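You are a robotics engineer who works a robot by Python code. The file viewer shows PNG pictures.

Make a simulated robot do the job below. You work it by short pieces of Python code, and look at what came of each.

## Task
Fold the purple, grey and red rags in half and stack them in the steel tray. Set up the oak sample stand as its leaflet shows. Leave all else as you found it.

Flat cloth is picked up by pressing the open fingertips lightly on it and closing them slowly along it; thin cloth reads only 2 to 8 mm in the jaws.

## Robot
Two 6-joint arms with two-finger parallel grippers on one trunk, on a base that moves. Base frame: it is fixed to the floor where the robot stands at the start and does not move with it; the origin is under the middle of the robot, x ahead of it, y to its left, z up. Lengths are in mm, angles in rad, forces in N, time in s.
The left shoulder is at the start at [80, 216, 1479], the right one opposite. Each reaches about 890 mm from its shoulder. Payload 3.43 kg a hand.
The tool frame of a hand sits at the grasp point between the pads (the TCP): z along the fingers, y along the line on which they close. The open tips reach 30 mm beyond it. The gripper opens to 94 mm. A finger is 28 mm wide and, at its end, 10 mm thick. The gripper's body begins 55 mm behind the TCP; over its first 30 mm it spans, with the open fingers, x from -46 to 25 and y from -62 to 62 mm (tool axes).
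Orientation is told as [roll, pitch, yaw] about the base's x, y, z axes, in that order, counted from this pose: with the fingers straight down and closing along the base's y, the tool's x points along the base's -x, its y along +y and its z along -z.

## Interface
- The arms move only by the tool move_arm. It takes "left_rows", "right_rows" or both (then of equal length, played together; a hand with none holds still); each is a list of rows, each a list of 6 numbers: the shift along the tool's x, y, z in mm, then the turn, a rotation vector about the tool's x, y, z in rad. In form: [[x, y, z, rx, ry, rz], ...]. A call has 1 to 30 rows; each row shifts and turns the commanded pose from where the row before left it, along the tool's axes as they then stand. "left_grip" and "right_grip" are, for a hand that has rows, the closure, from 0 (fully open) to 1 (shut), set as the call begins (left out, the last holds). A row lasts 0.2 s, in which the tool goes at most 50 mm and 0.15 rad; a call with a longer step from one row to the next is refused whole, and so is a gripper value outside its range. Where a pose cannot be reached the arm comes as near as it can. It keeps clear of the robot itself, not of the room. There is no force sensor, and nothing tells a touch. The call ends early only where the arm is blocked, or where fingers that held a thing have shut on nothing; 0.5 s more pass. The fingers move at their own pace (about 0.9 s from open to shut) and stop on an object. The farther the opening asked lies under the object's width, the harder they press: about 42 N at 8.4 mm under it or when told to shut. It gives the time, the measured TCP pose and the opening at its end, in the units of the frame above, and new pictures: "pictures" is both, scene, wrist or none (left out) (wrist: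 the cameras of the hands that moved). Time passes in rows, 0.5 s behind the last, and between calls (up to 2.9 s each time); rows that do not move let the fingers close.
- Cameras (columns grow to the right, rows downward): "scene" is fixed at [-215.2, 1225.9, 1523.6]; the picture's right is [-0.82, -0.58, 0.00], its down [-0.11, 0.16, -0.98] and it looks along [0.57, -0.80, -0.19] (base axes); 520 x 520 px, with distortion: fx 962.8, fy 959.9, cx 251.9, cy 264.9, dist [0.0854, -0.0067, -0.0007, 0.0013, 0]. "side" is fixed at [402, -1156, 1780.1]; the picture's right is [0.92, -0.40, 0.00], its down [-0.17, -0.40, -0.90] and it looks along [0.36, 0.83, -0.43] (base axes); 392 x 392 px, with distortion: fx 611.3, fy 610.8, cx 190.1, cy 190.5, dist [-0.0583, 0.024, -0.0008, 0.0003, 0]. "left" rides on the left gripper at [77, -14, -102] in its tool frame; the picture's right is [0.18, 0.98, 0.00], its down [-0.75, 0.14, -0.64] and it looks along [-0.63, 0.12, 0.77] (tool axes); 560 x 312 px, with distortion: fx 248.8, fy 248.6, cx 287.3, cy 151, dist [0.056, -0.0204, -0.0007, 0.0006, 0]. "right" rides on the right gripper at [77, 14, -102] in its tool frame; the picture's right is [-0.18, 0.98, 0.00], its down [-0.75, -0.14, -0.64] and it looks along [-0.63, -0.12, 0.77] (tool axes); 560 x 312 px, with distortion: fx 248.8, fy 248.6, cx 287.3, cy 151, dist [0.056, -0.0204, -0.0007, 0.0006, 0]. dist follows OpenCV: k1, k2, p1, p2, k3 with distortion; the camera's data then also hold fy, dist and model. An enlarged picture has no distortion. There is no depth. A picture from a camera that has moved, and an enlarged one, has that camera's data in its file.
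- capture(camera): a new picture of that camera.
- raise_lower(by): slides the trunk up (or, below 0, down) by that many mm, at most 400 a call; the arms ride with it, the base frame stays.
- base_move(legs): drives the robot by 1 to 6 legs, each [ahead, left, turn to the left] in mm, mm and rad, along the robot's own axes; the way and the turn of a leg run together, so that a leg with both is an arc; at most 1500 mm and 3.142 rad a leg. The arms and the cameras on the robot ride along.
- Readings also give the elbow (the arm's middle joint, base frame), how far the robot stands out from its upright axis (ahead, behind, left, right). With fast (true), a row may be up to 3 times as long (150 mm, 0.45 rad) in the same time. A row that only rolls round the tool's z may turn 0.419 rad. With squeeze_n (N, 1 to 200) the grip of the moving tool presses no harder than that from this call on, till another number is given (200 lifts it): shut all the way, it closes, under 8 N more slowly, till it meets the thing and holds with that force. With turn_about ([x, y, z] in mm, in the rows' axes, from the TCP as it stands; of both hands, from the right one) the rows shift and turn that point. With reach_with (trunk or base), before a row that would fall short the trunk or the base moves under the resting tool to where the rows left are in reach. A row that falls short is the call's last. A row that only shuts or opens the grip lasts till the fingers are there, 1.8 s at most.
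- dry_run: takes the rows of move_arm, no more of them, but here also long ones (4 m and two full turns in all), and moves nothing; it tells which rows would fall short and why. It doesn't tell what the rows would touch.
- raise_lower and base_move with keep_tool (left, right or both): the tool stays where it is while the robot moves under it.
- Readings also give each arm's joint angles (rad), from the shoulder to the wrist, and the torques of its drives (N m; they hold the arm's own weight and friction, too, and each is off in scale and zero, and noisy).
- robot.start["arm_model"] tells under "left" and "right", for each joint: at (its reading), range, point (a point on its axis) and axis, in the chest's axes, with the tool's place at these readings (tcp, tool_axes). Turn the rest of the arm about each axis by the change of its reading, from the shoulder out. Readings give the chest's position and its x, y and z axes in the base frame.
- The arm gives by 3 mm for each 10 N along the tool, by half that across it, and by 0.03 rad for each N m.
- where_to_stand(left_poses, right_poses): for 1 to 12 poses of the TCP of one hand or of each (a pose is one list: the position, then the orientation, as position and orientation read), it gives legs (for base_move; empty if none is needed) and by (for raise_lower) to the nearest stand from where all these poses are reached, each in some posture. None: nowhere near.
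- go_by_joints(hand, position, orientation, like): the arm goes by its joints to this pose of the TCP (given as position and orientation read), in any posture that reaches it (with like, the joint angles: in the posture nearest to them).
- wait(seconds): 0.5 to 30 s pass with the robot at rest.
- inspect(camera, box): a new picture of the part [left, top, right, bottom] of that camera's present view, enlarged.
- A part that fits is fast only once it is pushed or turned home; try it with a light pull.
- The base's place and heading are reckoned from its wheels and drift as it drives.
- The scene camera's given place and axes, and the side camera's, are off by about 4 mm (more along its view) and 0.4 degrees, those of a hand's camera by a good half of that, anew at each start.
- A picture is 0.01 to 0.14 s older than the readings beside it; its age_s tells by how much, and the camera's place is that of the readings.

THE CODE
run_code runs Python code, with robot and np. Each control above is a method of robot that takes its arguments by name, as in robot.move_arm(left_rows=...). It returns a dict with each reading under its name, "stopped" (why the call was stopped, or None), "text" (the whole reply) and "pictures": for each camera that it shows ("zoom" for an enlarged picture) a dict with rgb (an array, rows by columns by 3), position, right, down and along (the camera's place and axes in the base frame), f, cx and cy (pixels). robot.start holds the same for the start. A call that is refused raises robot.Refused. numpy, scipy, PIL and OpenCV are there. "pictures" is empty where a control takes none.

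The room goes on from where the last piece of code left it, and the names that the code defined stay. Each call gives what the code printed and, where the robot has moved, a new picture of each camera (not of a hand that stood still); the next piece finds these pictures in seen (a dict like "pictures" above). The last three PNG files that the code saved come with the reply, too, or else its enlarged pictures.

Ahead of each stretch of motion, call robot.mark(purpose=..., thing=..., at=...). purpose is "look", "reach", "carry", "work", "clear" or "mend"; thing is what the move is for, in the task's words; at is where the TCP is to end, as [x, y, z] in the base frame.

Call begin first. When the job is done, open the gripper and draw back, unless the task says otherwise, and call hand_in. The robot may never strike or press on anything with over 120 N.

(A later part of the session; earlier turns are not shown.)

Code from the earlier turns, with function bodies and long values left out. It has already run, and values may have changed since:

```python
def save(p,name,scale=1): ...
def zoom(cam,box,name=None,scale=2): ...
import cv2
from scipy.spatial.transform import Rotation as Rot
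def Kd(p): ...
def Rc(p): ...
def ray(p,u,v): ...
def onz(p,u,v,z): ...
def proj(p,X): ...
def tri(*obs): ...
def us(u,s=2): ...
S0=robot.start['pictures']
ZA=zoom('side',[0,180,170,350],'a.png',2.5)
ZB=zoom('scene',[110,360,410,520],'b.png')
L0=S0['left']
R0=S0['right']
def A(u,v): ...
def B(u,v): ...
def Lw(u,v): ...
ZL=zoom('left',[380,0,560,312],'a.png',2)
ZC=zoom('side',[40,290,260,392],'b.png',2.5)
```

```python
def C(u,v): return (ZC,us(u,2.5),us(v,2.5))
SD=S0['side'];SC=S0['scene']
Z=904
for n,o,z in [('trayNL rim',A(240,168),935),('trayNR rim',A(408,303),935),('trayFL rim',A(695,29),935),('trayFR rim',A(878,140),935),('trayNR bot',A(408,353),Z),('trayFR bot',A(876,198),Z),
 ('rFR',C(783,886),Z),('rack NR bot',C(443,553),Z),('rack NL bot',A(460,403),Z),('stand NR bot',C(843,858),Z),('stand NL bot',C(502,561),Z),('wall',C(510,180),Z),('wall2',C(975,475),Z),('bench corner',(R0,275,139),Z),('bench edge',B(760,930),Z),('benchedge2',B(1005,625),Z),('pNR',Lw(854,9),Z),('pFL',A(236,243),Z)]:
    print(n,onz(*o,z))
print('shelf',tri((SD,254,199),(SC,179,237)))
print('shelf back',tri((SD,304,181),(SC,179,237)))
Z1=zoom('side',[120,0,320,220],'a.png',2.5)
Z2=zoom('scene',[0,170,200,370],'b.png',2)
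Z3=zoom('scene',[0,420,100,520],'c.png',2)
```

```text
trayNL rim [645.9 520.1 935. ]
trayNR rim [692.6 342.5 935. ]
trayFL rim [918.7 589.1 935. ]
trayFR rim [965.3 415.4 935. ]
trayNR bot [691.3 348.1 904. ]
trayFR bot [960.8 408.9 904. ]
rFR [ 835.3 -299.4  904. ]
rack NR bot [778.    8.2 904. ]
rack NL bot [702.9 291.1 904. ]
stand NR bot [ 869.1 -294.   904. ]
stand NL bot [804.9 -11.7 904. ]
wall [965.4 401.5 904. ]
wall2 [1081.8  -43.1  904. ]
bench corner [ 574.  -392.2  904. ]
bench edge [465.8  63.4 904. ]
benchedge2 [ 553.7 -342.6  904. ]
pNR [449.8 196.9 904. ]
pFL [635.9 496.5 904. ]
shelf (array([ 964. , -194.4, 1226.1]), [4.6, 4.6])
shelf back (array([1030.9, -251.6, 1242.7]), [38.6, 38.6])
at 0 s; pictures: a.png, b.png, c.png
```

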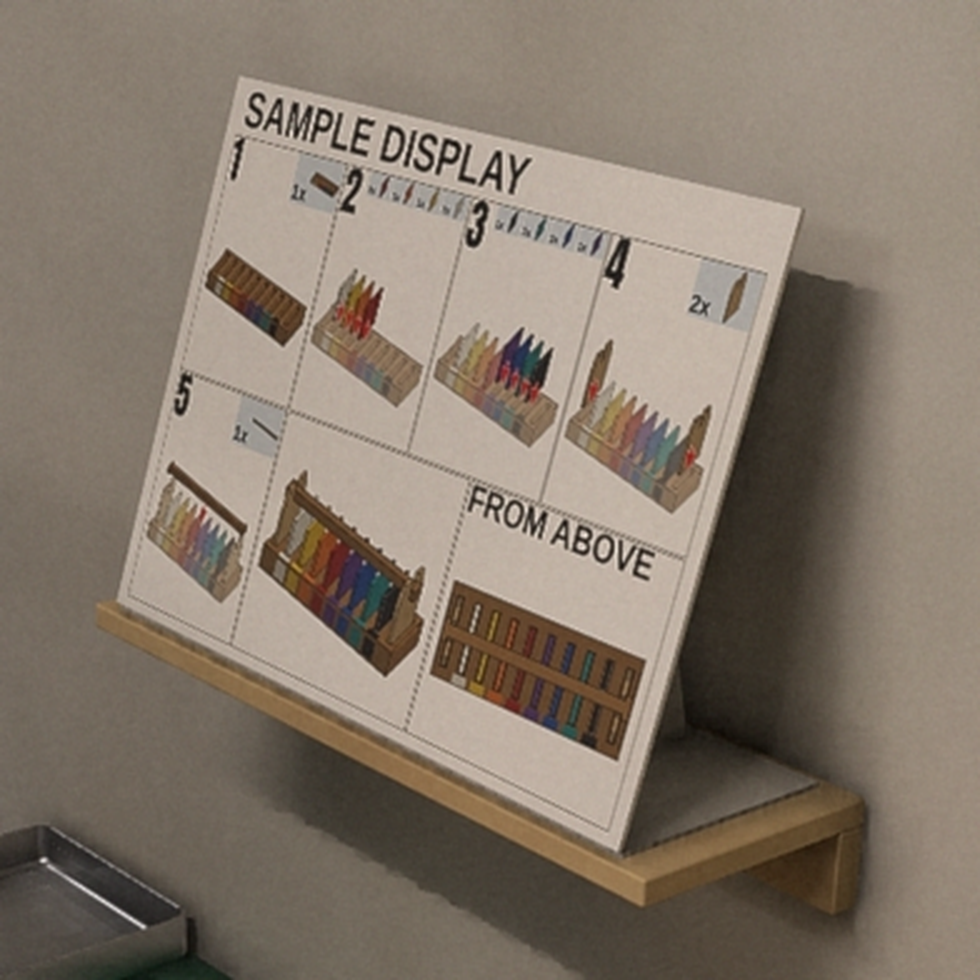

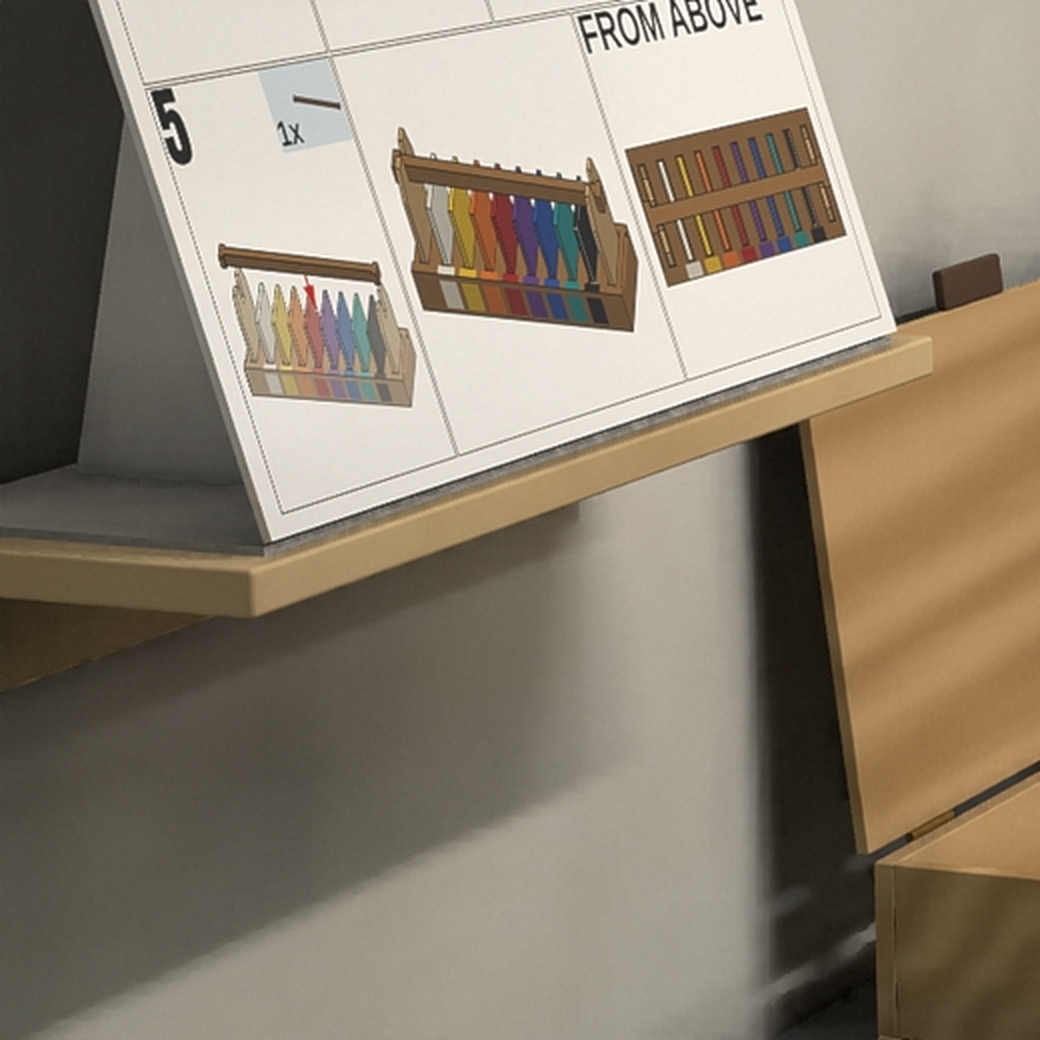

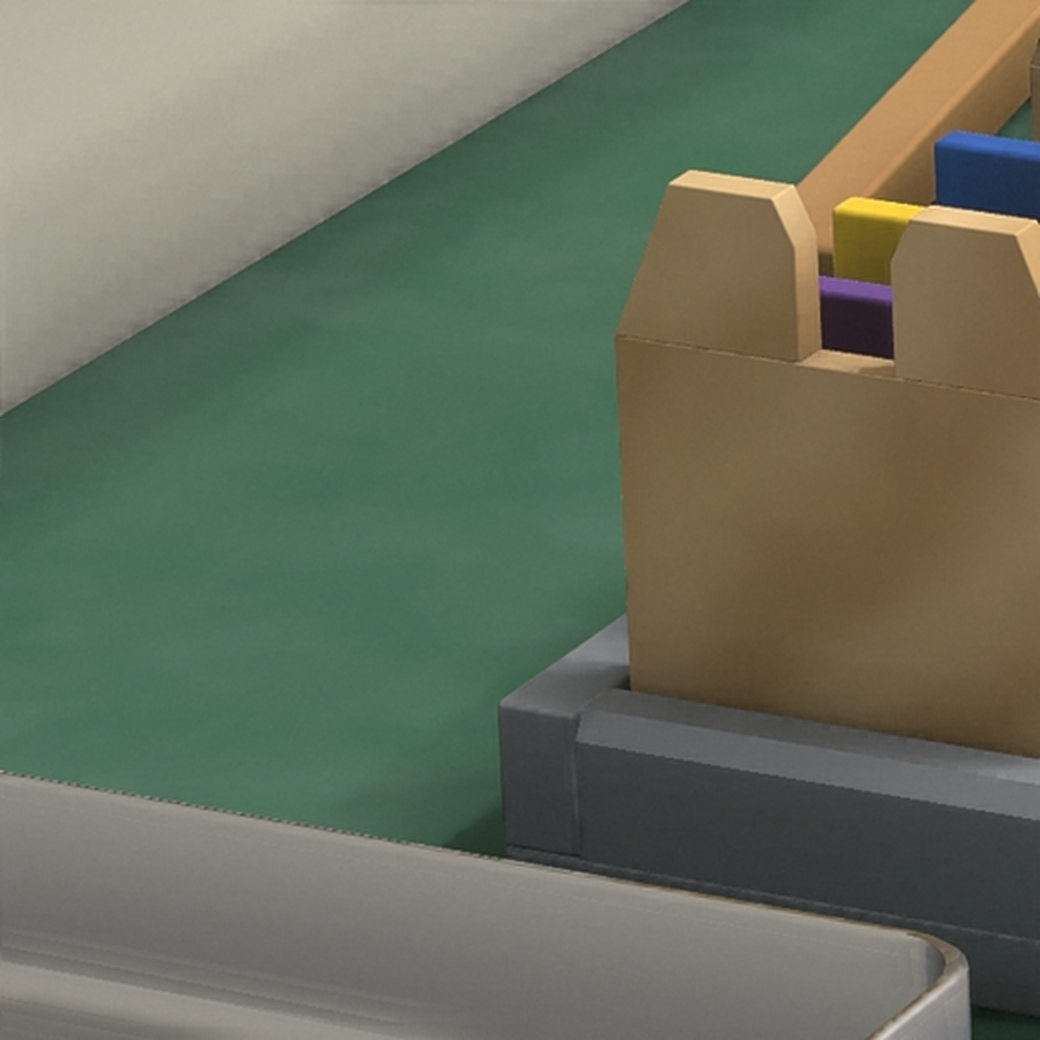

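```python
def Q(p,u,v,s): return (p,us(u,s),us(v,s))
print('shelf FR',tri(Q(Z1,644,881,2.5),Q(Z2,932,338,2)))
print('shelf FL',tri(Q(Z1,98,604,2.5),Q(Z2,252,570,2)))
print('shelf FLb',tri(Q(Z1,98,626,2.5),Q(Z2,254,617,2)))
ZH1=zoom('scene',[255,375,345,465],'a.png',2)
ZH2=zoom('side',[0,225,70,295],'b.png',2.5)
ZH3=zoom('scene',[405,280,495,370],'c.png',2)
```

```text
shelf FR (array([ 964.2, -197.2, 1230. ]), [5.0, 5.0])
shelf FL (array([ 853.2,  246.1, 1230.4]), [4.4, 4.4])
shelf FLb (array([ 852.8,  246.6, 1216.7]), [4.5, 4.5])
at 0 s; pictures: a.png, b.png, c.png
```

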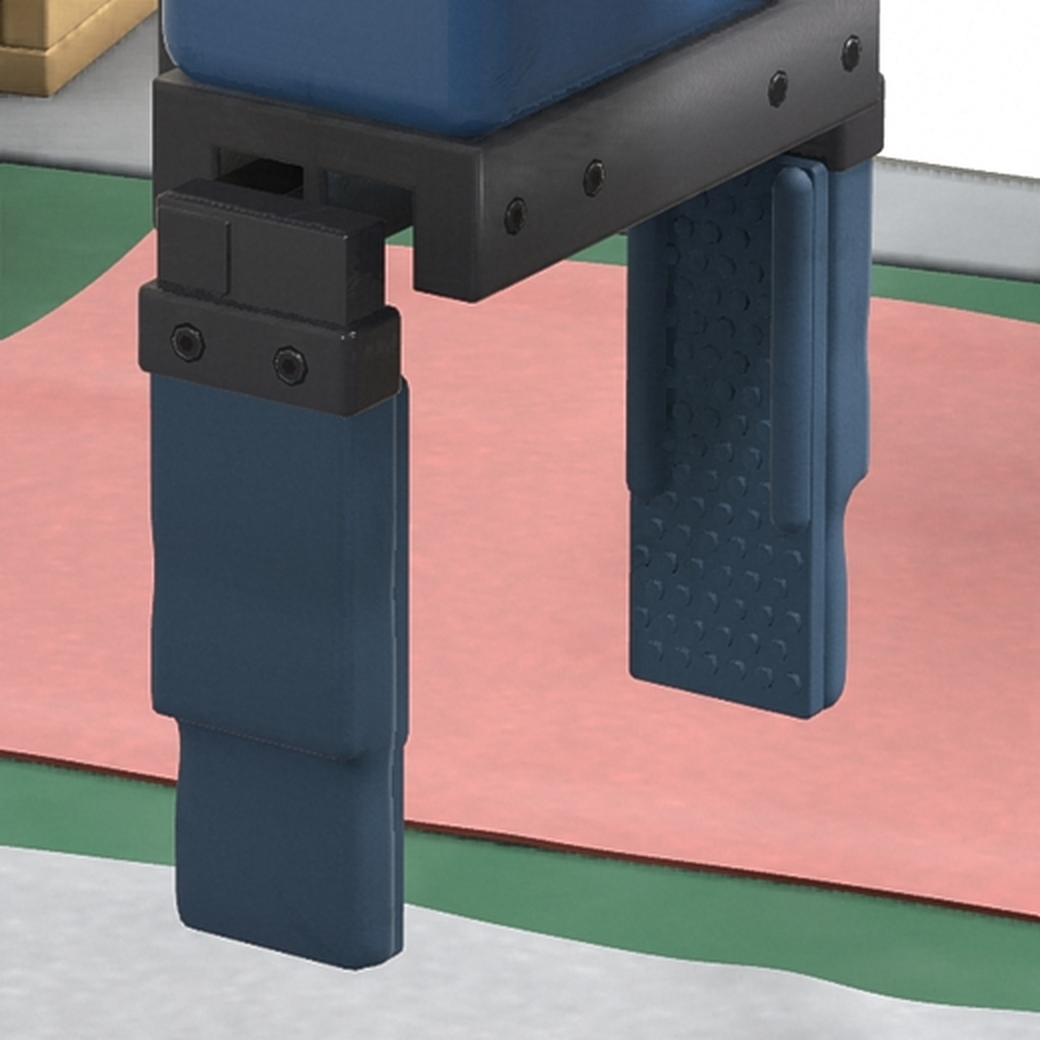

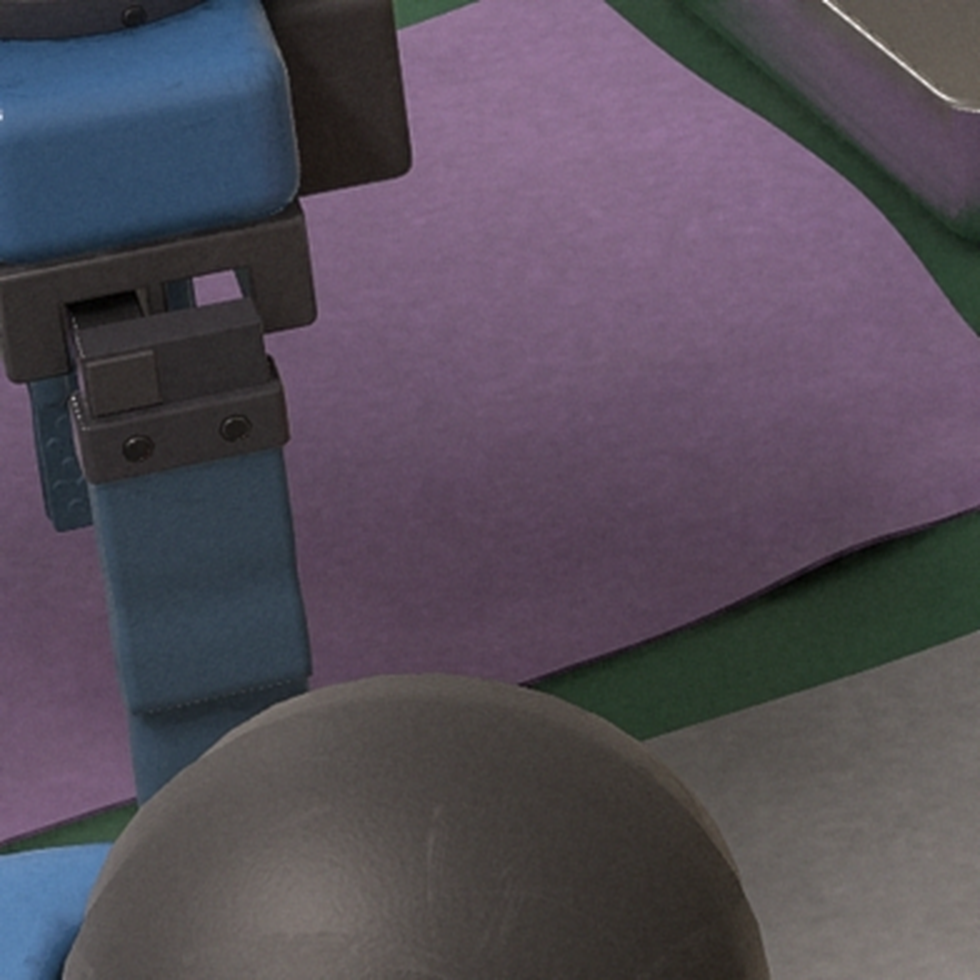

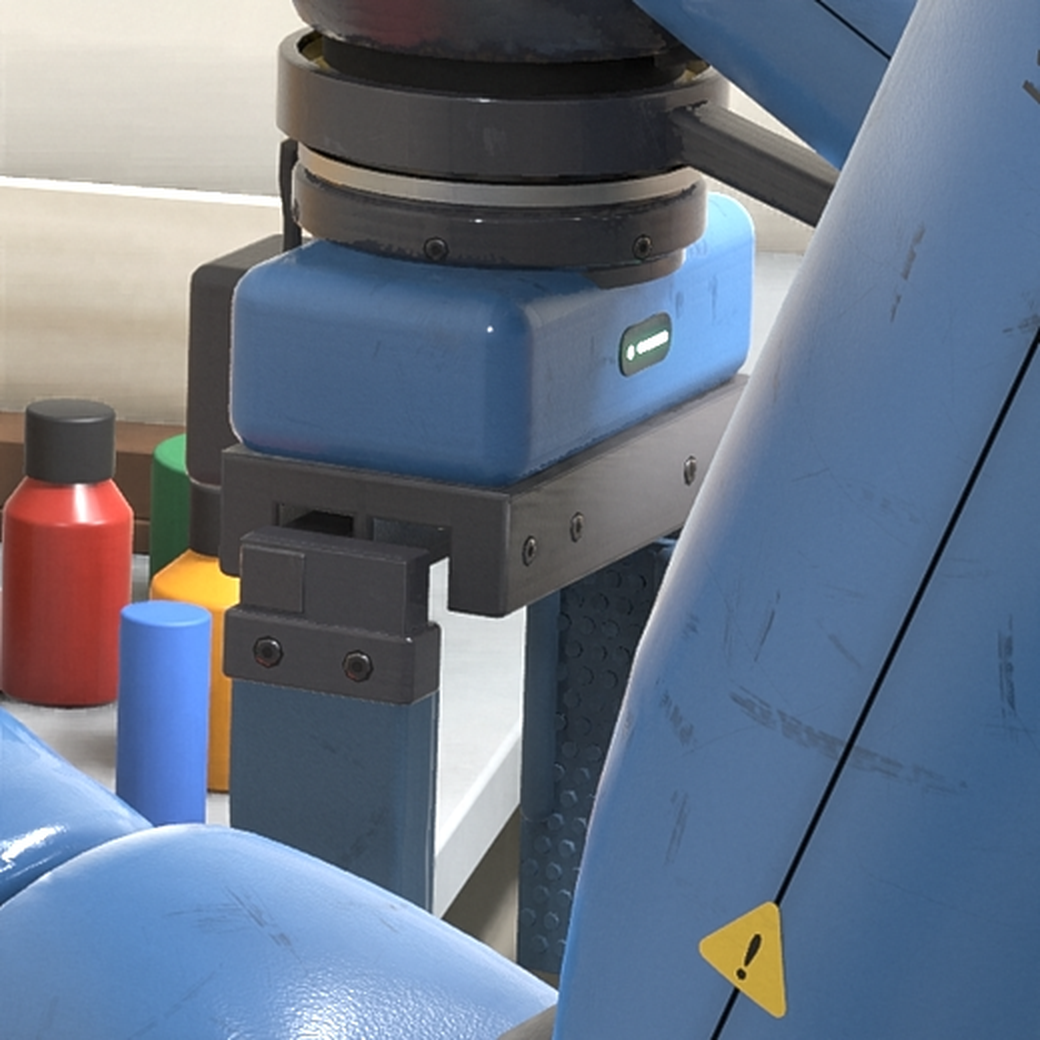

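```python
from scipy.optimize import least_squares
R00=np.array([[-1,0,0],[0,1,0],[0,0,-1.]])
def Rt(o): return Rot.from_euler('xyz',o).as_matrix()@R00
def ori(R): return Rot.from_matrix(R@R00.T).as_euler('xyz')
def hp(st,h): return (np.array(st[h+'_position'],float),Rt(st[h+'_orientation']),st[h+'_finger_gap'])
OBS=[]  # cam, pic, u, v, feature, handpose, epoch, sigma(mm-equivalent)
def add(cam,pic,s,d,hand=None,ep=0,sig=0.4):
    for k,(u,v) in d.items(): OBS.append(dict(cam=cam,pic={a:b for a,b in pic.items() if a!='rgb'},u=us(u,s),v=us(v,s),f=k,hand=hand,ep=ep,sig=sig))
st=robot.start
HL,HR=hp(st,'left'),hp(st,'right')
add('scene',ZH1,2,{'f-+':(187,342),'f++':(289,366),'b+1':(515,216),'b+2':(594,177),'b-2':(778,88),'b-1':(851,52),'t--':(632,677),'t+-':(809,718)},HL)
add('side',ZH2,2.5,{'f+-':(137,448),'f--':(235,427)},HL)
add('scene',ZH3,2,{'f-+':(267,651),'f++':(357,665),'b+1':(530,550),'b+2':(576,527),'b-2':(690,469)},HR)
add('left',L0,2,{'b-1':(313,403),'b-2':(467,420),'b+2':(800,459),'b+1':(926,475)},HL,sig=0.2)
add('right',R0,2,{'b-1':(217,484),'b-2':(352,467),'b+2':(711,426),'b+1':(880,409)},HR,sig=0.2)
add('scene',ZB,2,dict(T_gNL=(665,1022),T_gNR=(838,799),T_gFL=(120,923),T_gFR=(355,727),T_rNL=(851,771),T_rFL=(377,701),T_pFR=(89,960),T_rNR=(978,610)),sig=0.8)
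add('side',ZA,2.5,dict(T_gFL=(507,476),T_gFR=(796,735),T_rFL=(856,771),T_pFR=(459,445),T_pFL=(236,243)),sig=0.8)
add('side',ZC,2.5,dict(T_rFR=(783,886)),sig=0.8)
add('left',L0,2,dict(T_gNL=(757,30),T_gNR=(147,57),T_rNL=(72,71),T_pNR=(854,9),T_pFL=(1113,405)),sig=0.8)
add('right',R0,2,dict(T_rNR=(613,288)),sig=0.8)
add('side',Z1,2.5,dict(W_sFR=(644,881),W_sFL=(98,604),W_lBR=(620,851),W_lBL=(117,600)),sig=1.0)
add('scene',Z2,2,dict(W_sFR=(932,338),W_sFL=(252,570),W_lBR=(897,331),W_lBL=(273,543)),sig=1.0)
CAMS=['scene','side','left','right']
CAL={c:np.zeros(6) for c in CAMS}; EPO={0:np.zeros(3)}; EPC={0:np.zeros(2)}; PTS={}
HPAR=np.array([22.,42,27,-62,8,16,-48,13]); ZT=904.
def hpt(f,gap,H):
    sg=lambda c:1 if c=='+' else -1
    if f[0]=='b': return np.array([H[0],sg(f[1])*(H[1] if f[2]=='1' else H[2]),H[3]])
    if f[0]=='f': return np.array([sg(f[1])*H[4],sg(f[2])*(gap/2+H[5]),H[6]])
    if f[0]=='t': return np.array([sg(f[1])*H[7],sg(f[2])*gap/2,30.])
def ept(e,c):
    Rz=Rot.from_rotvec([0,0,e[2]]).as_matrix(); c3=np.array([c[0],c[1],0])
    return Rz,c3-Rz@c3+np.array([e[0],e[1],0])
def campose(cam,pic,ep,cal,epo):
    R=Rc(pic);P=np.array(pic['position'],float)+R@cal[cam][:3];R=R@Rot.from_rotvec(cal[cam][3:]).as_matrix()
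    if cam in('left','right'):
        Rz,t=ept(epo[ep],EPC[ep]);P=Rz@P+t;R=Rz@R
    return P,R
def nrm(o):
    if 'n' not in o:
        K,d=Kd(o['pic']);o['n']=cv2.undistortPoints(np.array([[[o['u'],o['v']]]],float),K,d).ravel()
    return o['n']
def BA(verbose=True,thr=1.0):
    global HPAR,ZT
    names=sorted({o['f'] for o in OBS if o['f'][:2] in('T_','W_')}); eps=[e for e in EPO if e!=0]
    for n in names:
        if n not in PTS:
            ob=[(o['pic'],o['u'],o['v']) for o in OBS if o['f']==n]
            PTS[n]=onz(*ob[0],ZT) if (n[0]=='T' or len(ob)<2) else tri(*ob)[0]
    x0=np.concatenate([CAL[c] for c in CAMS]+[HPAR,[ZT]]+[EPO[e] for e in eps]+[PTS[n] for n in names])
    def un(x):
        cal={c:x[6*i:6*i+6] for i,c in enumerate(CAMS)};H=x[24:32];zt=x[32]
        epo={0:np.zeros(3)};k=33
        for e in eps: epo[e]=x[k:k+3];k+=3
        return cal,H,zt,epo,{n:x[k+3*i:k+3*i+3] for i,n in enumerate(names)}
    def res(x,raw=False):
        cal,H,zt,epo,pts=un(x);r=[];cache={}
        for o in OBS:
            key=(o['cam'],tuple(o['pic']['position']),o['ep'])
            if key not in cache: cache[key]=campose(o['cam'],o['pic'],o['ep'],cal,epo)
            P,R=cache[key]
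            if o['f'] in pts: X=pts[o['f']]
            else:
                p,Rh,g=o['hand'];Rz,t=ept(epo[o['ep']],EPC[o['ep']]);X=Rz@(p+Rh@hpt(o['f'],g,H))+t
            c=(X-P)@R;n=nrm(o);e=(c[:2]-n*c[2])/np.sqrt(1+n@n)
            r+=list(e if raw else e/o['sig'])
        if raw: return np.array(r).reshape(-1,2)
        for c in CAMS:
            k=1 if c in('scene','side') else .55
            r+=list(cal[c][:3]/(np.array([3,3,5])*k))+list(cal[c][3:]/(0.006*k))
        for n in names:
            if n[0]=='T': r.append((pts[n][2]-zt)/0.7)
        for e in eps: r+=list(epo[e]/np.array([10,10,.02]))
        return np.array(r)
    s=least_squares(res,x0,x_scale='jac',loss='soft_l1',f_scale=2.)
    cal,HPAR,ZT,epo,pts=un(s.x);CAL.update(cal);EPO.update(epo);PTS.update(pts)
    if verbose:
        e=res(s.x,True);print('rms',np.sqrt((e**2).mean()),'ZT',ZT,'H',HPAR)
        cov=np.linalg.pinv(s.jac.T@s.jac);print('sd ZT',np.sqrt(cov[32,32]))
        for c in CAMS: print(c,CAL[c][:3],np.round(np.degrees(CAL[c][3:]),2).tolist())
        for e_ in eps: print('ep',e_,EPO[e_][:2],np.degrees(EPO[e_][2]))
        for o,ee in zip(OBS,e):
            if np.linalg.norm(ee)>thr: print('  ',o['cam'],o['f'],o['ep'],ee)
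BA()
for n in PTS: print(n,PTS[n])
zoom('scene',[340,340,520,520],'a.png',2);zoom('side',[0,130,130,260],'b.png',2);
```

```text
rms 0.16602102351112372 ZT 900.6788818320032 H [ 23.7  39.3  21.6 -64.    7.5  17.5 -49.   13.5]
sd ZT 0.6959254221012732
scene [-0.1  0.2 -2.8] [0.05, -0.36, 0.18]
side [-0.6  2.5  1.8] [-0.03, 0.13, -0.1]
left [-3.7  0.4  0.4] [-0.01, -0.07, -0.2]
right [0.7 0.8 5.9] [-0.04, 0.04, -0.01]
T_gFL [709.5 215.9 900.6]
T_gFR [767.1 -24.9 900.3]
T_gNL [464.3 160.1 900.9]
T_gNR [522.1 -82.3 900.7]
T_pFL [639.1 492.4 900.7]
T_pFR [695.7 251.  900.6]
T_pNR [451.3 194.2 900.7]
T_rFL [780.4 -59.2 900.7]
T_rFR [ 837.8 -300.7  900.7]
T_rNL [ 533.9 -114.9  900.9]
T_rNR [ 591.8 -358.4  900.6]
W_lBL [ 866.   237.1 1233.9]
W_lBR [ 970.7 -170.  1233.6]
W_sFL [ 859.4  251.2 1228.4]
W_sFR [ 971.8 -191.5 1227.8]
at 0 s; pictures: a.png, b.png
```

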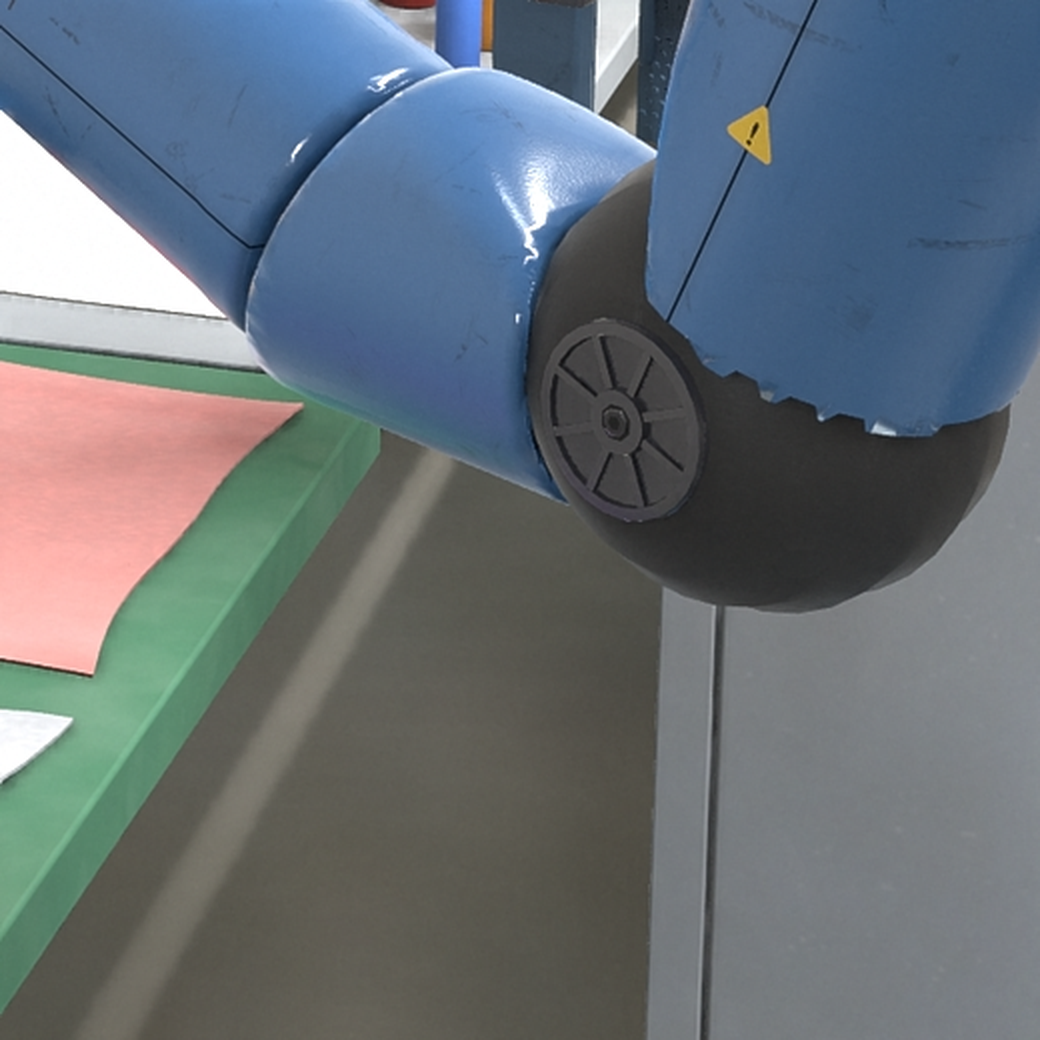

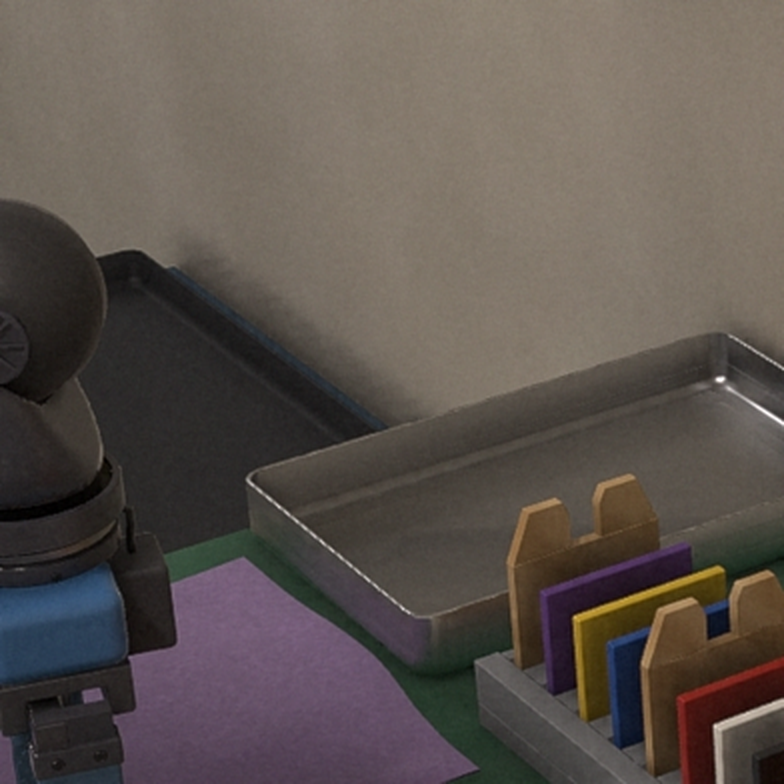

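```python
def cal(cam,pic,ep=0):
    P,R=campose(cam,pic,ep,CAL,EPO);q=dict(pic);q.update(position=P,right=R[:,0],down=R[:,1],along=R[:,2]);return q
d=PTS['W_sFL']-PTS['W_sFR'];ANG=np.arctan2(-d[0],d[1]);print(np.degrees(ANG))
RB=Rot.from_rotvec([0,0,ANG]).as_matrix()
def W(u,v,z): return RB@np.array([u,v,z],float)
def UV(X): return np.array(X)@RB
for n in PTS: print(n,UV(PTS[n]))
cZA=cal('side',ZA);cZC=cal('side',ZC);cR0=cal('right',R0);cSC=cal('scene',SC);cL0=cal('left',L0);cZL=cal('left',ZL)
for z in(930,933): print([UV(onz(*Q(cZA,*p,2.5),z)) for p in[(240,168),(408,303),(695,29),(878,140)]])
print('trayNL',UV(tri(Q(cZA,240,168,2.5),Q(cZL,1116,455,2))[0]))
for z in (900,850,800,750,700): 
    X=onz(*Q(cR0,347,106,2),z);print('cab',z,X,UV(X),proj(cSC,X),UV(onz(*Q(cR0,0,440,2),z)),UV(onz(*Q(cR0,268,0,2),z)))
print('edge',UV(onz(*Q(cR0,552,276,2),900)),UV(onz(*Q(cR0,1110,75,2),900)))
def pose(u,v,z,yaw=0): return list(W(u,v,z))+[0,0,ANG+yaw]
for lp,rp in[([pose(980,260,935)],[pose(810,260,935)]),([pose(980,260,935)],None),([pose(1000,-100,935)],None),([pose(980,330,935),pose(980,200,1060)],[pose(810,330,935),pose(810,200,1060)])]:
    kw=dict(left_poses=lp)
    if rp: kw['right_poses']=rp
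    r=robot.where_to_stand(**kw);print(r['text'])
```

```text
14.24217108426423
T_gFL [740.8  34.7 900.6]
T_gFR [ 737.4 -212.8  900.3]
T_gNL [489.5  41.  900.9]
T_gNR [ 485.8 -208.2  900.7]
T_pFL [740.6 320.  900.7]
T_pFR [736.1  72.1 900.6]
T_pNR [485.2  77.3 900.7]
T_rFL [ 741.9 -249.4  900.7]
T_rFR [ 738.1 -497.6  900.7]
T_rNL [ 489.2 -242.7  900.9]
T_rNR [ 485.4 -493.   900.6]
W_lBL [ 897.7   16.7 1233.9]
W_lBR [ 899.1 -403.6 1233.6]
W_sFL [ 894.8   32.1 1228.4]
W_sFR [ 894.8 -424.7 1227.8]
[array([757.1, 343.3, 930. ]), array([758.7, 160.3, 930. ]), array([1038.9,  343.6,  930. ]), array([1041.6,  164.3,  930. ])]
[array([754.8, 337.8, 933. ]), array([756.4, 155.4, 933. ]), array([1035.6,  338. ,  933. ]), array([1038.3,  159.4,  933. ])]
trayNL [753.4 334.2 934.7]
cab 900 [ 470.4 -458.6  900. ] [ 343.1 -560.2  900. ] [[473.7 408.1]] [ 427.9 -954.1  900. ] [ 300.3 -559.9  900. ]
cab 850 [ 482.9 -483.5  850. ] [ 349.1 -587.5  850. ] [[471.8 427.7]] [  452.9 -1069.4   850. ] [ 296.8 -587.2  850. ]
cab 800 [ 495.5 -508.5  800. ] [ 355.1 -614.8  800. ] [[470.1 446.7]] [  477.8 -1184.7   800. ] [ 293.2 -614.4  800. ]
cab 750 [ 508.  -533.5  750. ] [ 361.2 -642.1  750. ] [[468.4 464.9]] [  502.8 -1300.    750. ] [ 289.7 -641.6  750. ]
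cab 700 [ 520.6 -558.5  700. ] [ 367.2 -669.4  700. ] [[466.7 482.6]] [  527.8 -1415.3   700. ] [ 286.2 -668.9  700. ]
edge [ 463.2 -520.9  900. ] [ 468.6 -265.9  900. ]
legs: [[225.0, 225.0, 0.0]]
by: -200.0
legs: [[300.0, 75.0, 0.0], [0.0, 0.0, -0.262]]
by: -100.0
legs: [[300.0, 0.0, 0.0], [0.0, 0.0, -0.524]]
by: -100.0
legs: None
by: None
at 0 s; pictures: scene, side
```

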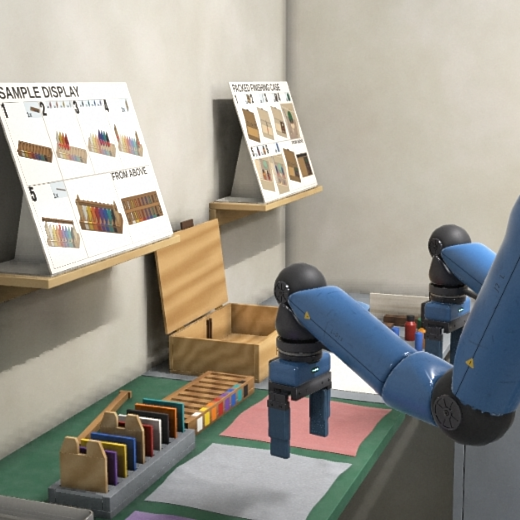

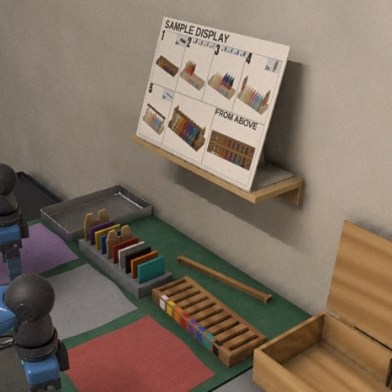

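```python
for z in (300,200,100,0): 
    X=onz(*Q(cR0,347,106,2),z);print('cab',z,X,UV(X),proj(cSC,X))
def stand(lp,rp=None):
    kw={}
    if lp: kw['left_poses']=lp
    if rp: kw['right_poses']=rp
    r=robot.where_to_stand(**kw)
    if r['legs'] is None: return None
    x,y,h=st['robot x, y, heading']
    for a,l,t in r['legs']:
        x+=a*np.cos(h)-l*np.sin(h);y+=a*np.sin(h)+l*np.cos(h);h+=t
    return UV([x,y,0])[:2],round(np.degrees(h-ANG),1),r['by']
for u in(1000,1030,1060,1090,1120,1150,1200,1300):
    print(u,stand([pose(u,260,935)]),stand([pose(u-60,260,935)],[pose(u-60,-170,935)]),stand([pose(u-100,460,935)],[pose(u-100,30,935)]),stand([pose(u-100,60,935)],[pose(u-100,-370,935)]))
```

```text
cab 300 [ 621.1 -758.4  300. ] [ 415.5 -887.9  300. ] [[455.8 604.4]]
cab 200 [ 646.3 -808.4  200. ] [ 427.5 -942.5  200. ] [[453.6 630.4]]
cab 100 [ 671.4 -858.4  100. ] [ 439.6 -997.1  100. ] [[451.5 655. ]]
cab 0 [ 696.5 -908.3    0. ] [  451.6 -1051.8     0. ] [[449.5 678.3]]
1000 (array([291.1, 234.3]), np.float64(-44.3), -100.0) (array([345.3, 143.1]), np.float64(0.8), -100.0) (array([345.3, 143.1]), np.float64(0.8), -100.0) (array([ 344.2, -166.1]), np.float64(0.8), -100.0)
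1030 (array([309.5, 307. ]), np.float64(-74.2), -100.0) (array([308.4,  -2.2]), np.float64(0.8), -200.0) (array([345.3, 143.1]), np.float64(0.8), -100.0) (array([ 344.2, -166.1]), np.float64(0.8), -100.0)
1060 (array([308.4,  -2.2]), np.float64(-29.3), -200.0) (array([345.3, 143.1]), np.float64(0.8), -200.0) (array([345.3, 143.1]), np.float64(0.8), -100.0) (array([ 344.2, -166.1]), np.float64(0.8), -100.0)
1090 (array([291.1, 234.3]), np.float64(-44.3), -200.0) None None (array([ 325.8, -238.8]), np.float64(0.8), -200.0)
1120 (array([309.5, 307. ]), np.float64(-74.2), -200.0) None None (array([ 344.2, -166.1]), np.float64(0.8), -200.0)
1150 None None None None
1200 None None None None
1300 None None None None
at 0 s; pictures: scene, side
```

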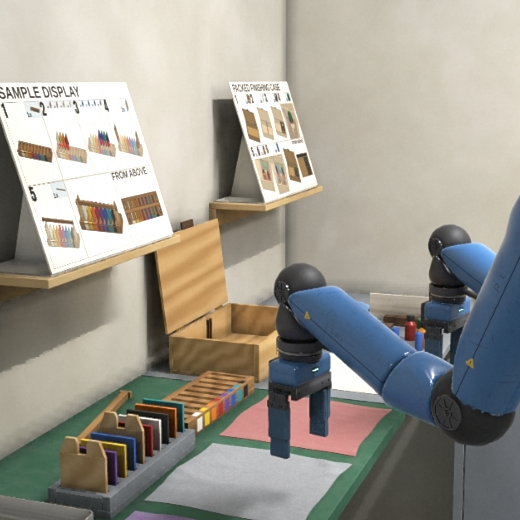

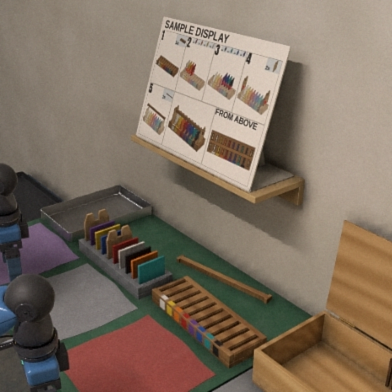

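```python
AM=robot.start['arm_model'];JI=[0,1,3,4,5,6]
def rodr(a,t):
    K=np.array([[0,-a[2],a[1]],[a[2],0,-a[0]],[-a[1],a[0],0]]);return np.eye(3)+np.sin(t)*K+(1-np.cos(t))*K@K
MOD={h:dict(at=np.array(AM[h]['at'])[JI],rng=np.array(AM[h]['range'])[JI],pt=np.array(AM[h]['point'])[JI],ax=np.array([np.array(a)/np.linalg.norm(a) for a in np.array(AM[h]['axis'])[JI]]),tcp=np.array(AM[h]['tcp']),R=np.array(AM[h]['tool_axes']).T) for h in('left','right')}
def fk(h,q):
    m=MOD[h];R=np.eye(3);t=np.zeros(3);P=[];Ax=[]
    for i in range(6):
        P.append(R@m['pt'][i]+t);Ax.append(R@m['ax'][i])
        Ri=rodr(m['ax'][i],q[i]-m['at'][i]);ti=m['pt'][i]-Ri@m['pt'][i];t=R@ti+t;R=R@Ri
    return R@m['tcp']+t,R@m['R'],np.array(P),np.array(Ax)
def ik(h,p,R,q0=None):
    q=MOD[h]['at'].copy() if q0 is None else q0.copy()
    for it in range(60):
        t,Rr,P,Ax=fk(h,q);e=np.r_[p-t,200*Rot.from_matrix(R@Rr.T).as_rotvec()]
        if np.linalg.norm(e)<.05: break
        J=np.r_[np.cross(Ax,t-P).T,200*Ax.T];dq=J.T@np.linalg.solve(J@J.T+25*np.eye(6),e)
        q=q+dq*min(1,.4/np.abs(dq).max());q[2]=max(q[2],0.1)
    return q,np.linalg.norm(e),P
def marg(h,q): r=MOD[h]['rng'];return np.minimum(q-r[:,0],r[:,1]-q)
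print([np.linalg.norm(MOD['left']['pt'][i]-MOD['left']['pt'][j]) for i,j in[(1,2),(2,4)]])
def free(u,v,hd):
    Rb=Rot.from_rotvec([0,0,ANG+hd]).as_matrix();c=W(u,v,0);ps={}
    for h,s in(('left',1),('right',-1)):
        ps[h]=[list(c+Rb@np.array([80+650*np.cos(a),s*(216+650*np.sin(a)),1100]))+[0,0,ANG+hd+s*a] for a in(-.5,0,.8,1.7)]
    return stand(ps['left'],ps['right'])
import time;t0=time.time()
for x,y,hd in[(225,375,-30),(225,450,-30),(150,375,-30),(225,375,-15),(225,300,-15),(300,300,-30),(150,450,-15),(225,375,0),(225,450,0),(300,0,30),(300,75,45),(300,0,45)]:
    u,v,_=UV([x,y,0]);print((round(u),round(v),round(hd-np.degrees(ANG))),free(u,v,np.radians(hd)-ANG))
print(time.time()-t0)
```

```text
[np.float64(364.2925472748516), np.float64(319.81452437311225)]
(310, 308, -44) None
(329, 381, -44) None
(238, 327, -44) None
(310, 308, -29) None
(292, 235, -29) None
(365, 217, -44) None
(256, 399, -29) None
(310, 308, -14) None
(329, 381, -14) None
(291, -74, 16) None
(309, -1, 31) None
(291, -74, 31) None
1.4577853679656982
at 0 s; pictures: scene, side
```

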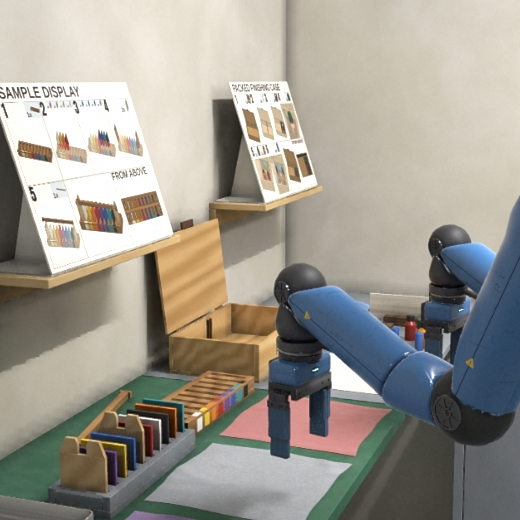

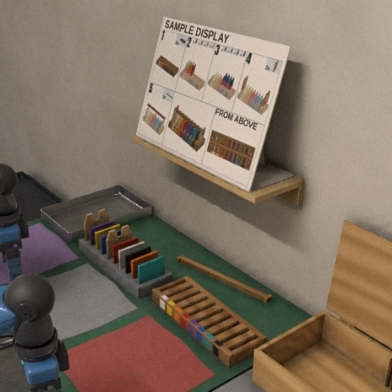

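```python
def free(u,v,hd,r=620,angs=(-.3,.5,1.4)):
    Rb=Rot.from_rotvec([0,0,ANG+hd]).as_matrix();c=W(u,v,0);ps={}
    for h,s in(('left',1),('right',-1)):
        ps[h]=[list(c+Rb@np.array([80+r*np.cos(a),s*(216+r*np.sin(a)),1050]))+[0,0,ANG+hd+s*a] for a in angs]
    return stand(ps['left'],ps['right'])
for r_ in(560,590,620,640):
    print(r_,free(*UV([-75,75,0])[:2],-ANG,r_),free(*UV([225,225,0])[:2],-ANG,r_),UV([225,225,0]))
for x,y,hd in[(225,375,-30),(225,450,-30),(150,375,-30),(225,375,-15),(225,300,-15),(300,300,-30),(150,450,-15),(225,375,0),(225,450,0),(300,0,30),(300,75,45),(300,0,45)]:
    u,v,_=UV([x,y,0]);print((round(u),round(v),round(hd-np.degrees(ANG))),free(u,v,np.radians(hd)-ANG))
```

```text
560 (array([17.6, 71.6]), np.float64(-14.2), 0.0) (array([272.6, 161.6]), np.float64(-14.2), 0.0) [273.4 162.7   0. ]
590 (array([17.6, 71.6]), np.float64(-14.2), 0.0) (array([272.6, 161.6]), np.float64(-14.2), -100.0) [273.4 162.7   0. ]
620 (array([-55.,  90.]), np.float64(-14.2), -100.0) (array([272.6, 161.6]), np.float64(-14.2), -100.0) [273.4 162.7   0. ]
640 None None [273.4 162.7   0. ]
(310, 308, -44) None
(329, 381, -44) None
(238, 327, -44) (array([236.8, 325.4]), np.float64(-44.3), -100.0)
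(310, 308, -29) (array([309.5, 307. ]), np.float64(-29.3), -100.0)
(292, 235, -29) (array([291.1, 234.3]), np.float64(-29.3), -100.0)
(365, 217, -44) None
(256, 399, -29) (array([255.3, 398.1]), np.float64(-29.3), -100.0)
(310, 308, -14) (array([309.5, 307. ]), np.float64(-14.2), -100.0)
(329, 381, -14) (array([328. , 379.7]), np.float64(-14.2), -100.0)
(291, -74, 16) (array([290. , -74.9]), np.float64(15.8), -100.0)
(309, -1, 31) None
(291, -74, 31) None
at 0 s; pictures: scene, side
```

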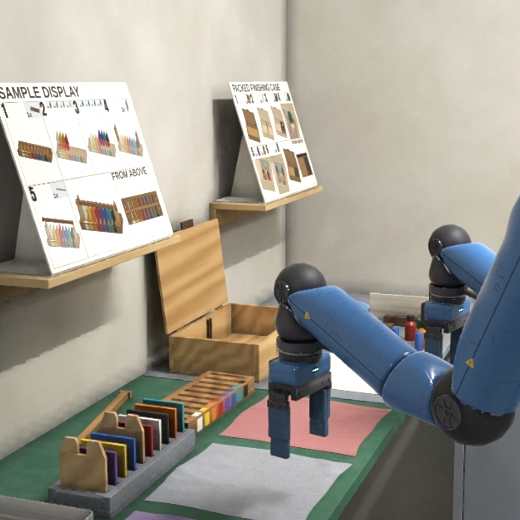

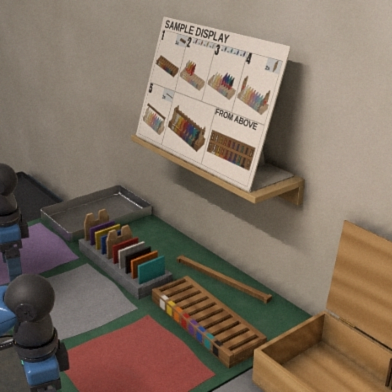

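```python
for hd in(-30,-15,0,15):
    print('heading',round(hd-np.degrees(ANG)))
    for y in range(-300,601,75):
        row=[]
        for x in range(75,526,75):
            u,v,_=UV([x,y,0])
            if u<230 or u>420: continue
            f=free(u,v,np.radians(hd)-ANG)
            ok=f is not None and np.hypot(f[0][0]-u,f[0][1]-v)<10
            row.append(f"({u:.0f},{v:.0f}){'+' if ok else '-'}")
        print('  ',' '.join(row))
```

```text
heading -44
   (290,-383)+ (362,-401)-
   (235,-292)+ (308,-310)- (381,-329)-
   (254,-219)+ (327,-238)- (399,-256)-
   (272,-147)+ (345,-165)- (418,-183)-
   (291,-74)+ (363,-92)-
   (237,17)+ (309,-1)- (382,-20)-
   (255,90)+ (328,72)- (400,53)-
   (273,163)+ (346,144)- (419,126)-
   (292,235)+ (365,217)-
   (238,327)+ (310,308)- (383,290)-
   (256,399)+ (329,381)- (401,362)-
   (275,472)+ (347,454)- (420,435)-
   (293,545)+ (366,526)-
heading -29
   (290,-383)+ (362,-401)-
   (235,-292)+ (308,-310)+ (381,-329)-
   (254,-219)+ (327,-238)- (399,-256)-
   (272,-147)+ (345,-165)- (418,-183)-
   (291,-74)+ (363,-92)-
   (237,17)+ (309,-1)+ (382,-20)-
   (255,90)+ (328,72)- (400,53)-
   (273,163)+ (346,144)- (419,126)-
   (292,235)+ (365,217)-
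   (238,327)+ (310,308)+ (383,290)-
   (256,399)+ (329,381)- (401,362)-
   (275,472)+ (347,454)- (420,435)-
   (293,545)+ (366,526)-
heading -14
   (290,-383)+ (362,-401)-
   (235,-292)+ (308,-310)+ (381,-329)-
   (254,-219)+ (327,-238)+ (399,-256)-
   (272,-147)+ (345,-165)- (418,-183)-
   (291,-74)+ (363,-92)-
   (237,17)+ (309,-1)+ (382,-20)-
   (255,90)+ (328,72)+ (400,53)-
   (273,163)+ (346,144)- (419,126)-
   (292,235)+ (365,217)-
   (238,327)+ (310,308)+ (383,290)-
   (256,399)+ (329,381)+ (401,362)-
   (275,472)+ (347,454)- (420,435)-
   (293,545)+ (366,526)-
heading 1
   (290,-383)+ (362,-401)-
   (235,-292)+ (308,-310)+ (381,-329)-
   (254,-219)+ (327,-238)+ (399,-256)-
   (272,-147)+ (345,-165)+ (418,-183)-
   (291,-74)+ (363,-92)-
   (237,17)+ (309,-1)+ (382,-20)-
   (255,90)+ (328,72)+ (400,53)-
   (273,163)+ (346,144)+ (419,126)-
   (292,235)+ (365,217)-
   (238,327)+ (310,308)+ (383,290)-
   (256,399)+ (329,381)+ (401,362)-
   (275,472)+ (347,454)+ (420,435)-
   (293,545)+ (366,526)-
at 0 s; pictures: scene, side
```

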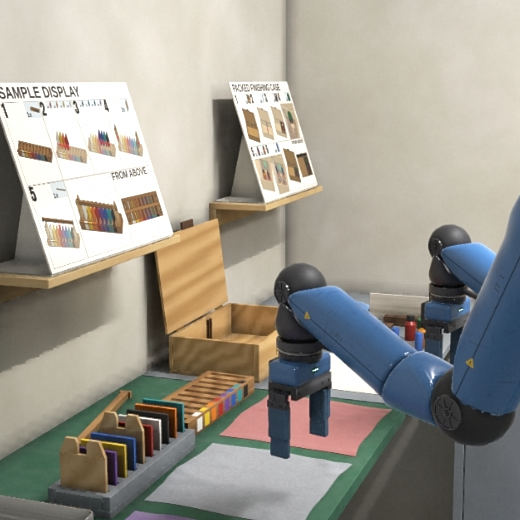

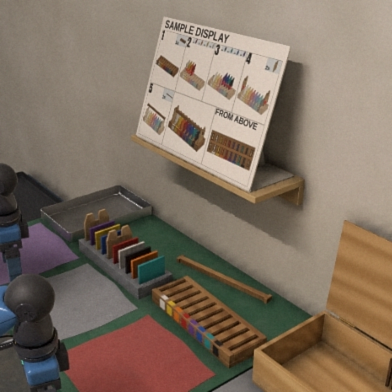

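```python
def Rtool(yaw=0,tv=0,tu=0):
    # bench-aligned, fingers down; tv>0: hand body leans to +v ; tu>0: body leans to +u
    return RB@rodr([0,0,1],yaw)@rodr([1,0,0],-tv)@rodr([0,1,0],tu)@R00
def tip2tcp(u,v,z,R): return W(u,v,z)-30*R[:,2]
def solve(h,p,R,base,S,q0=None):
    Rb=rodr([0,0,1],ANG+base[2]);c=W(base[0],base[1],S)
    q,e,P=ik(h,Rb.T@(p-c),Rb.T@R,q0);return q,e,P@Rb.T+c
def spheres(P,p,R):
    S=[(P[1]+(P[2]-P[1])*t,52) for t in np.linspace(0,1,5)]
    S+=[(P[3]+(P[4]-P[3])*t,45-15*t) for t in np.linspace(0,1,8)]
    S+=[(P[4],38),(p-R[:,2]*165,36),(p-R[:,2]*130,40)]+[(p+R@np.array([-5,y,-90]),35) for y in(-35,0,35)]+[(p+R@np.array([77,0,-108]),28)]
    return np.array([s[0] for s in S]),np.array([s[1] for s in S])
def evalp(base,S,poses,Q0={}):
    out=[]
    for (pl,Rl),(pr,Rr) in poses:
        ql,el,Pl=solve('left',pl,Rl,base,S);qr,er,Pr=solve('right',pr,Rr,base,S)
        a,ra=spheres(Pl,pl,Rl);b,rb=spheres(Pr,pr,Rr)
        D=np.linalg.norm(a[:,None]-b[None],axis=2)-ra[:,None]-rb[None]
        out.append((D.min(),680-np.linalg.norm(Pl[4]-Pl[1]),680-np.linalg.norm(Pr[4]-Pr[1]),np.degrees(marg('left',ql)[[0,1,3,4,5]].min()),np.degrees(marg('right',qr)[[0,1,3,4,5]].min()),max(el,er)))
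    return np.array(out)
UF,UN=978,800
def both(v,z,tv,uf=UF,un=UN):
    R=Rtool(0,np.radians(tv));return (tip2tcp(uf,v,z,R),R),(tip2tcp(un,v,z,R),R)
res_=[]
trajP=[both(160,1060,0),both(235,985,15),both(287,912,25),both(300,960,25)]
trajM=[both(335,1060,0),both(260,985,-15),both(208,912,-25),both(195,960,-25)]
for nm,tr in(('+',trajP),('-',trajM)):
  for hd,ub in((-29,305),(-44,288),(-60,285)):
    for vb in range(350,651,50):
        for S in(1350,1400,1450):
            o=evalp((ub,vb,np.radians(hd)),S,tr);m=o.min(0)
            res_.append((min(m[0],m[1],m[2],3*m[3],3*m[4]) if o[:,5].max()<1 else -99,nm,hd,vb,S,m[:5]))
res_.sort(key=lambda t:-t[0])
for r_ in res_[:14]: print(r_)
```

```text
(np.float64(-0.41409863816765125), '+', -44, 500, 1400, array([-0.4, 18.4,  8.9, 11.7,  2.8]))
(np.float64(-9.609796076402109), '+', -44, 500, 1350, array([10.6, 24.5, 27.8,  5.4, -3.2]))
(np.float64(-9.767835978441077), '+', -44, 450, 1400, array([-9.8, 50.6, -0.1,  3.3,  1.1]))
(np.float64(-11.644907719668028), '+', -29, 450, 1450, array([-8.1, -3. , 37.2, 24.1, -3.9]))
(np.float64(-14.72095933907016), '+', -44, 450, 1350, array([-5. , 57. , 18.5, -2.7, -4.9]))
(np.float64(-22.76823108040476), '+', -29, 400, 1450, array([-22.8,  28.1,  22.7,  13.3,  -4.3]))
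(np.float64(-25.26206133314912), '+', -44, 400, 1350, array([-23.2,  87. ,   5.6,  -8.4,  -5.8]))
(np.float64(-32.36537404588823), '+', -29, 450, 1400, array([ -3.9,   6.7,  61. ,  16.3, -10.8]))
(np.float64(-33.28329022891836), '+', -29, 350, 1400, array([-23.8,  67.3,  27.4,  -0.1, -11.1]))
(np.float64(-33.72369051342608), '+', -29, 400, 1400, array([-13.7,  38.2,  46. ,   6.1, -11.2]))
(np.float64(-38.00240048747209), '+', -29, 350, 1450, array([-38. ,  56.7,   4.8,   6.7,  -4.2]))
(np.float64(-49.0338567083498), '-', -44, 400, 1400, array([-49. ,   0.4,  11. , -13.7,   3.5]))
(np.float64(-51.462477797301474), '+', -29, 450, 1350, array([  6.5,  12.6,  81.5,   9.3, -17.2]))
(np.float64(-52.02283297668041), '-', -44, 350, 1400, array([-52. ,  27.9,  15.2, -15.3,   6.6]))
at 0 s; pictures: none, as the robot has not moved
```

```python
def both(v,z,tv,ln=0,lf=0,uf=UF,un=UN):
    Rf=Rtool(0,np.radians(tv),-np.radians(lf));Rn=Rtool(0,np.radians(tv),-np.radians(ln));return (tip2tcp(uf,v,z,Rf),Rf),(tip2tcp(un,v,z,Rn),Rn)
for ln,lf in((0,0),(10,0),(15,0),(15,8),(22,10)):
  res_=[]
  tr=[both(170,1000,0,ln,lf),both(235,975,15,ln,lf),both(287,912,25,ln,lf),both(300,960,25,ln,lf)]
  for hd,ub in((-29,305),(-44,288),(-55,283)):
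    for vb in range(400,601,40):
        for S in(1320,1360,1400):
            o=evalp((ub,vb,np.radians(hd)),S,tr);m=o.min(0)
            res_.append((round(min(m[0],m[1],m[2],3*m[3],3*m[4]),1) if o[:,5].max()<1 else -99,hd,vb,S,m[:5]))
  res_.sort(key=lambda t:-t[0]);print(ln,lf)
  for r_ in res_[:3]: print('  ',r_)
```

```text
0 0
   (np.float64(8.3), -44, 520, 1360, array([11. ,  8.3, 26.9, 12.1,  5.9]))
   (np.float64(5.4), -44, 480, 1360, array([ 5.4, 34.4, 21. ,  8.2,  4.3]))
   (np.float64(2.2), -44, 520, 1320, array([13.5, 14.6, 40.2,  6.7,  0.7]))
10 0
   (np.float64(16.6), -55, 560, 1360, array([24. , 16.6, 27.7, 10.8, 20.5]))
   (np.float64(16.3), -55, 560, 1320, array([18.7, 22.9, 34.4,  5.4, 15.1]))
   (np.float64(10.9), -44, 520, 1320, array([18.3, 14.6, 77.8,  6.7,  3.6]))
15 0
   (np.float64(18.9), -55, 520, 1400, array([18.9, 33.9, 26.5, 12.7, 24.8]))
   (np.float64(16.6), -55, 560, 1360, array([27.4, 16.6, 44.7, 10.8, 21.2]))
   (np.float64(16.3), -44, 480, 1400, array([16.3, 25.5, 57. , 14. , 16. ]))
15 8
   (np.float64(25.0), -55, 560, 1400, array([25. , 29.9, 28.4, 19.5, 27.1]))
   (np.float64(22.0), -44, 520, 1400, array([22.7, 22. , 63. , 20.9, 16.9]))
   (np.float64(21.0), -44, 520, 1360, array([21. , 31. , 80.3, 15.1, 11.3]))
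22 10
   (np.float64(33.7), -55, 560, 1400, array([33.7, 35. , 49.1, 19.7, 29.8]))
   (np.float64(27.2), -44, 520, 1400, array([34.2, 27.2, 83.3, 21.8, 21.6]))
   (np.float64(25.2), -44, 520, 1360, array([ 25.2,  36.3, 101.8,  15.8,  15.8]))
at 0 s; pictures: none, as the robot has not moved
```

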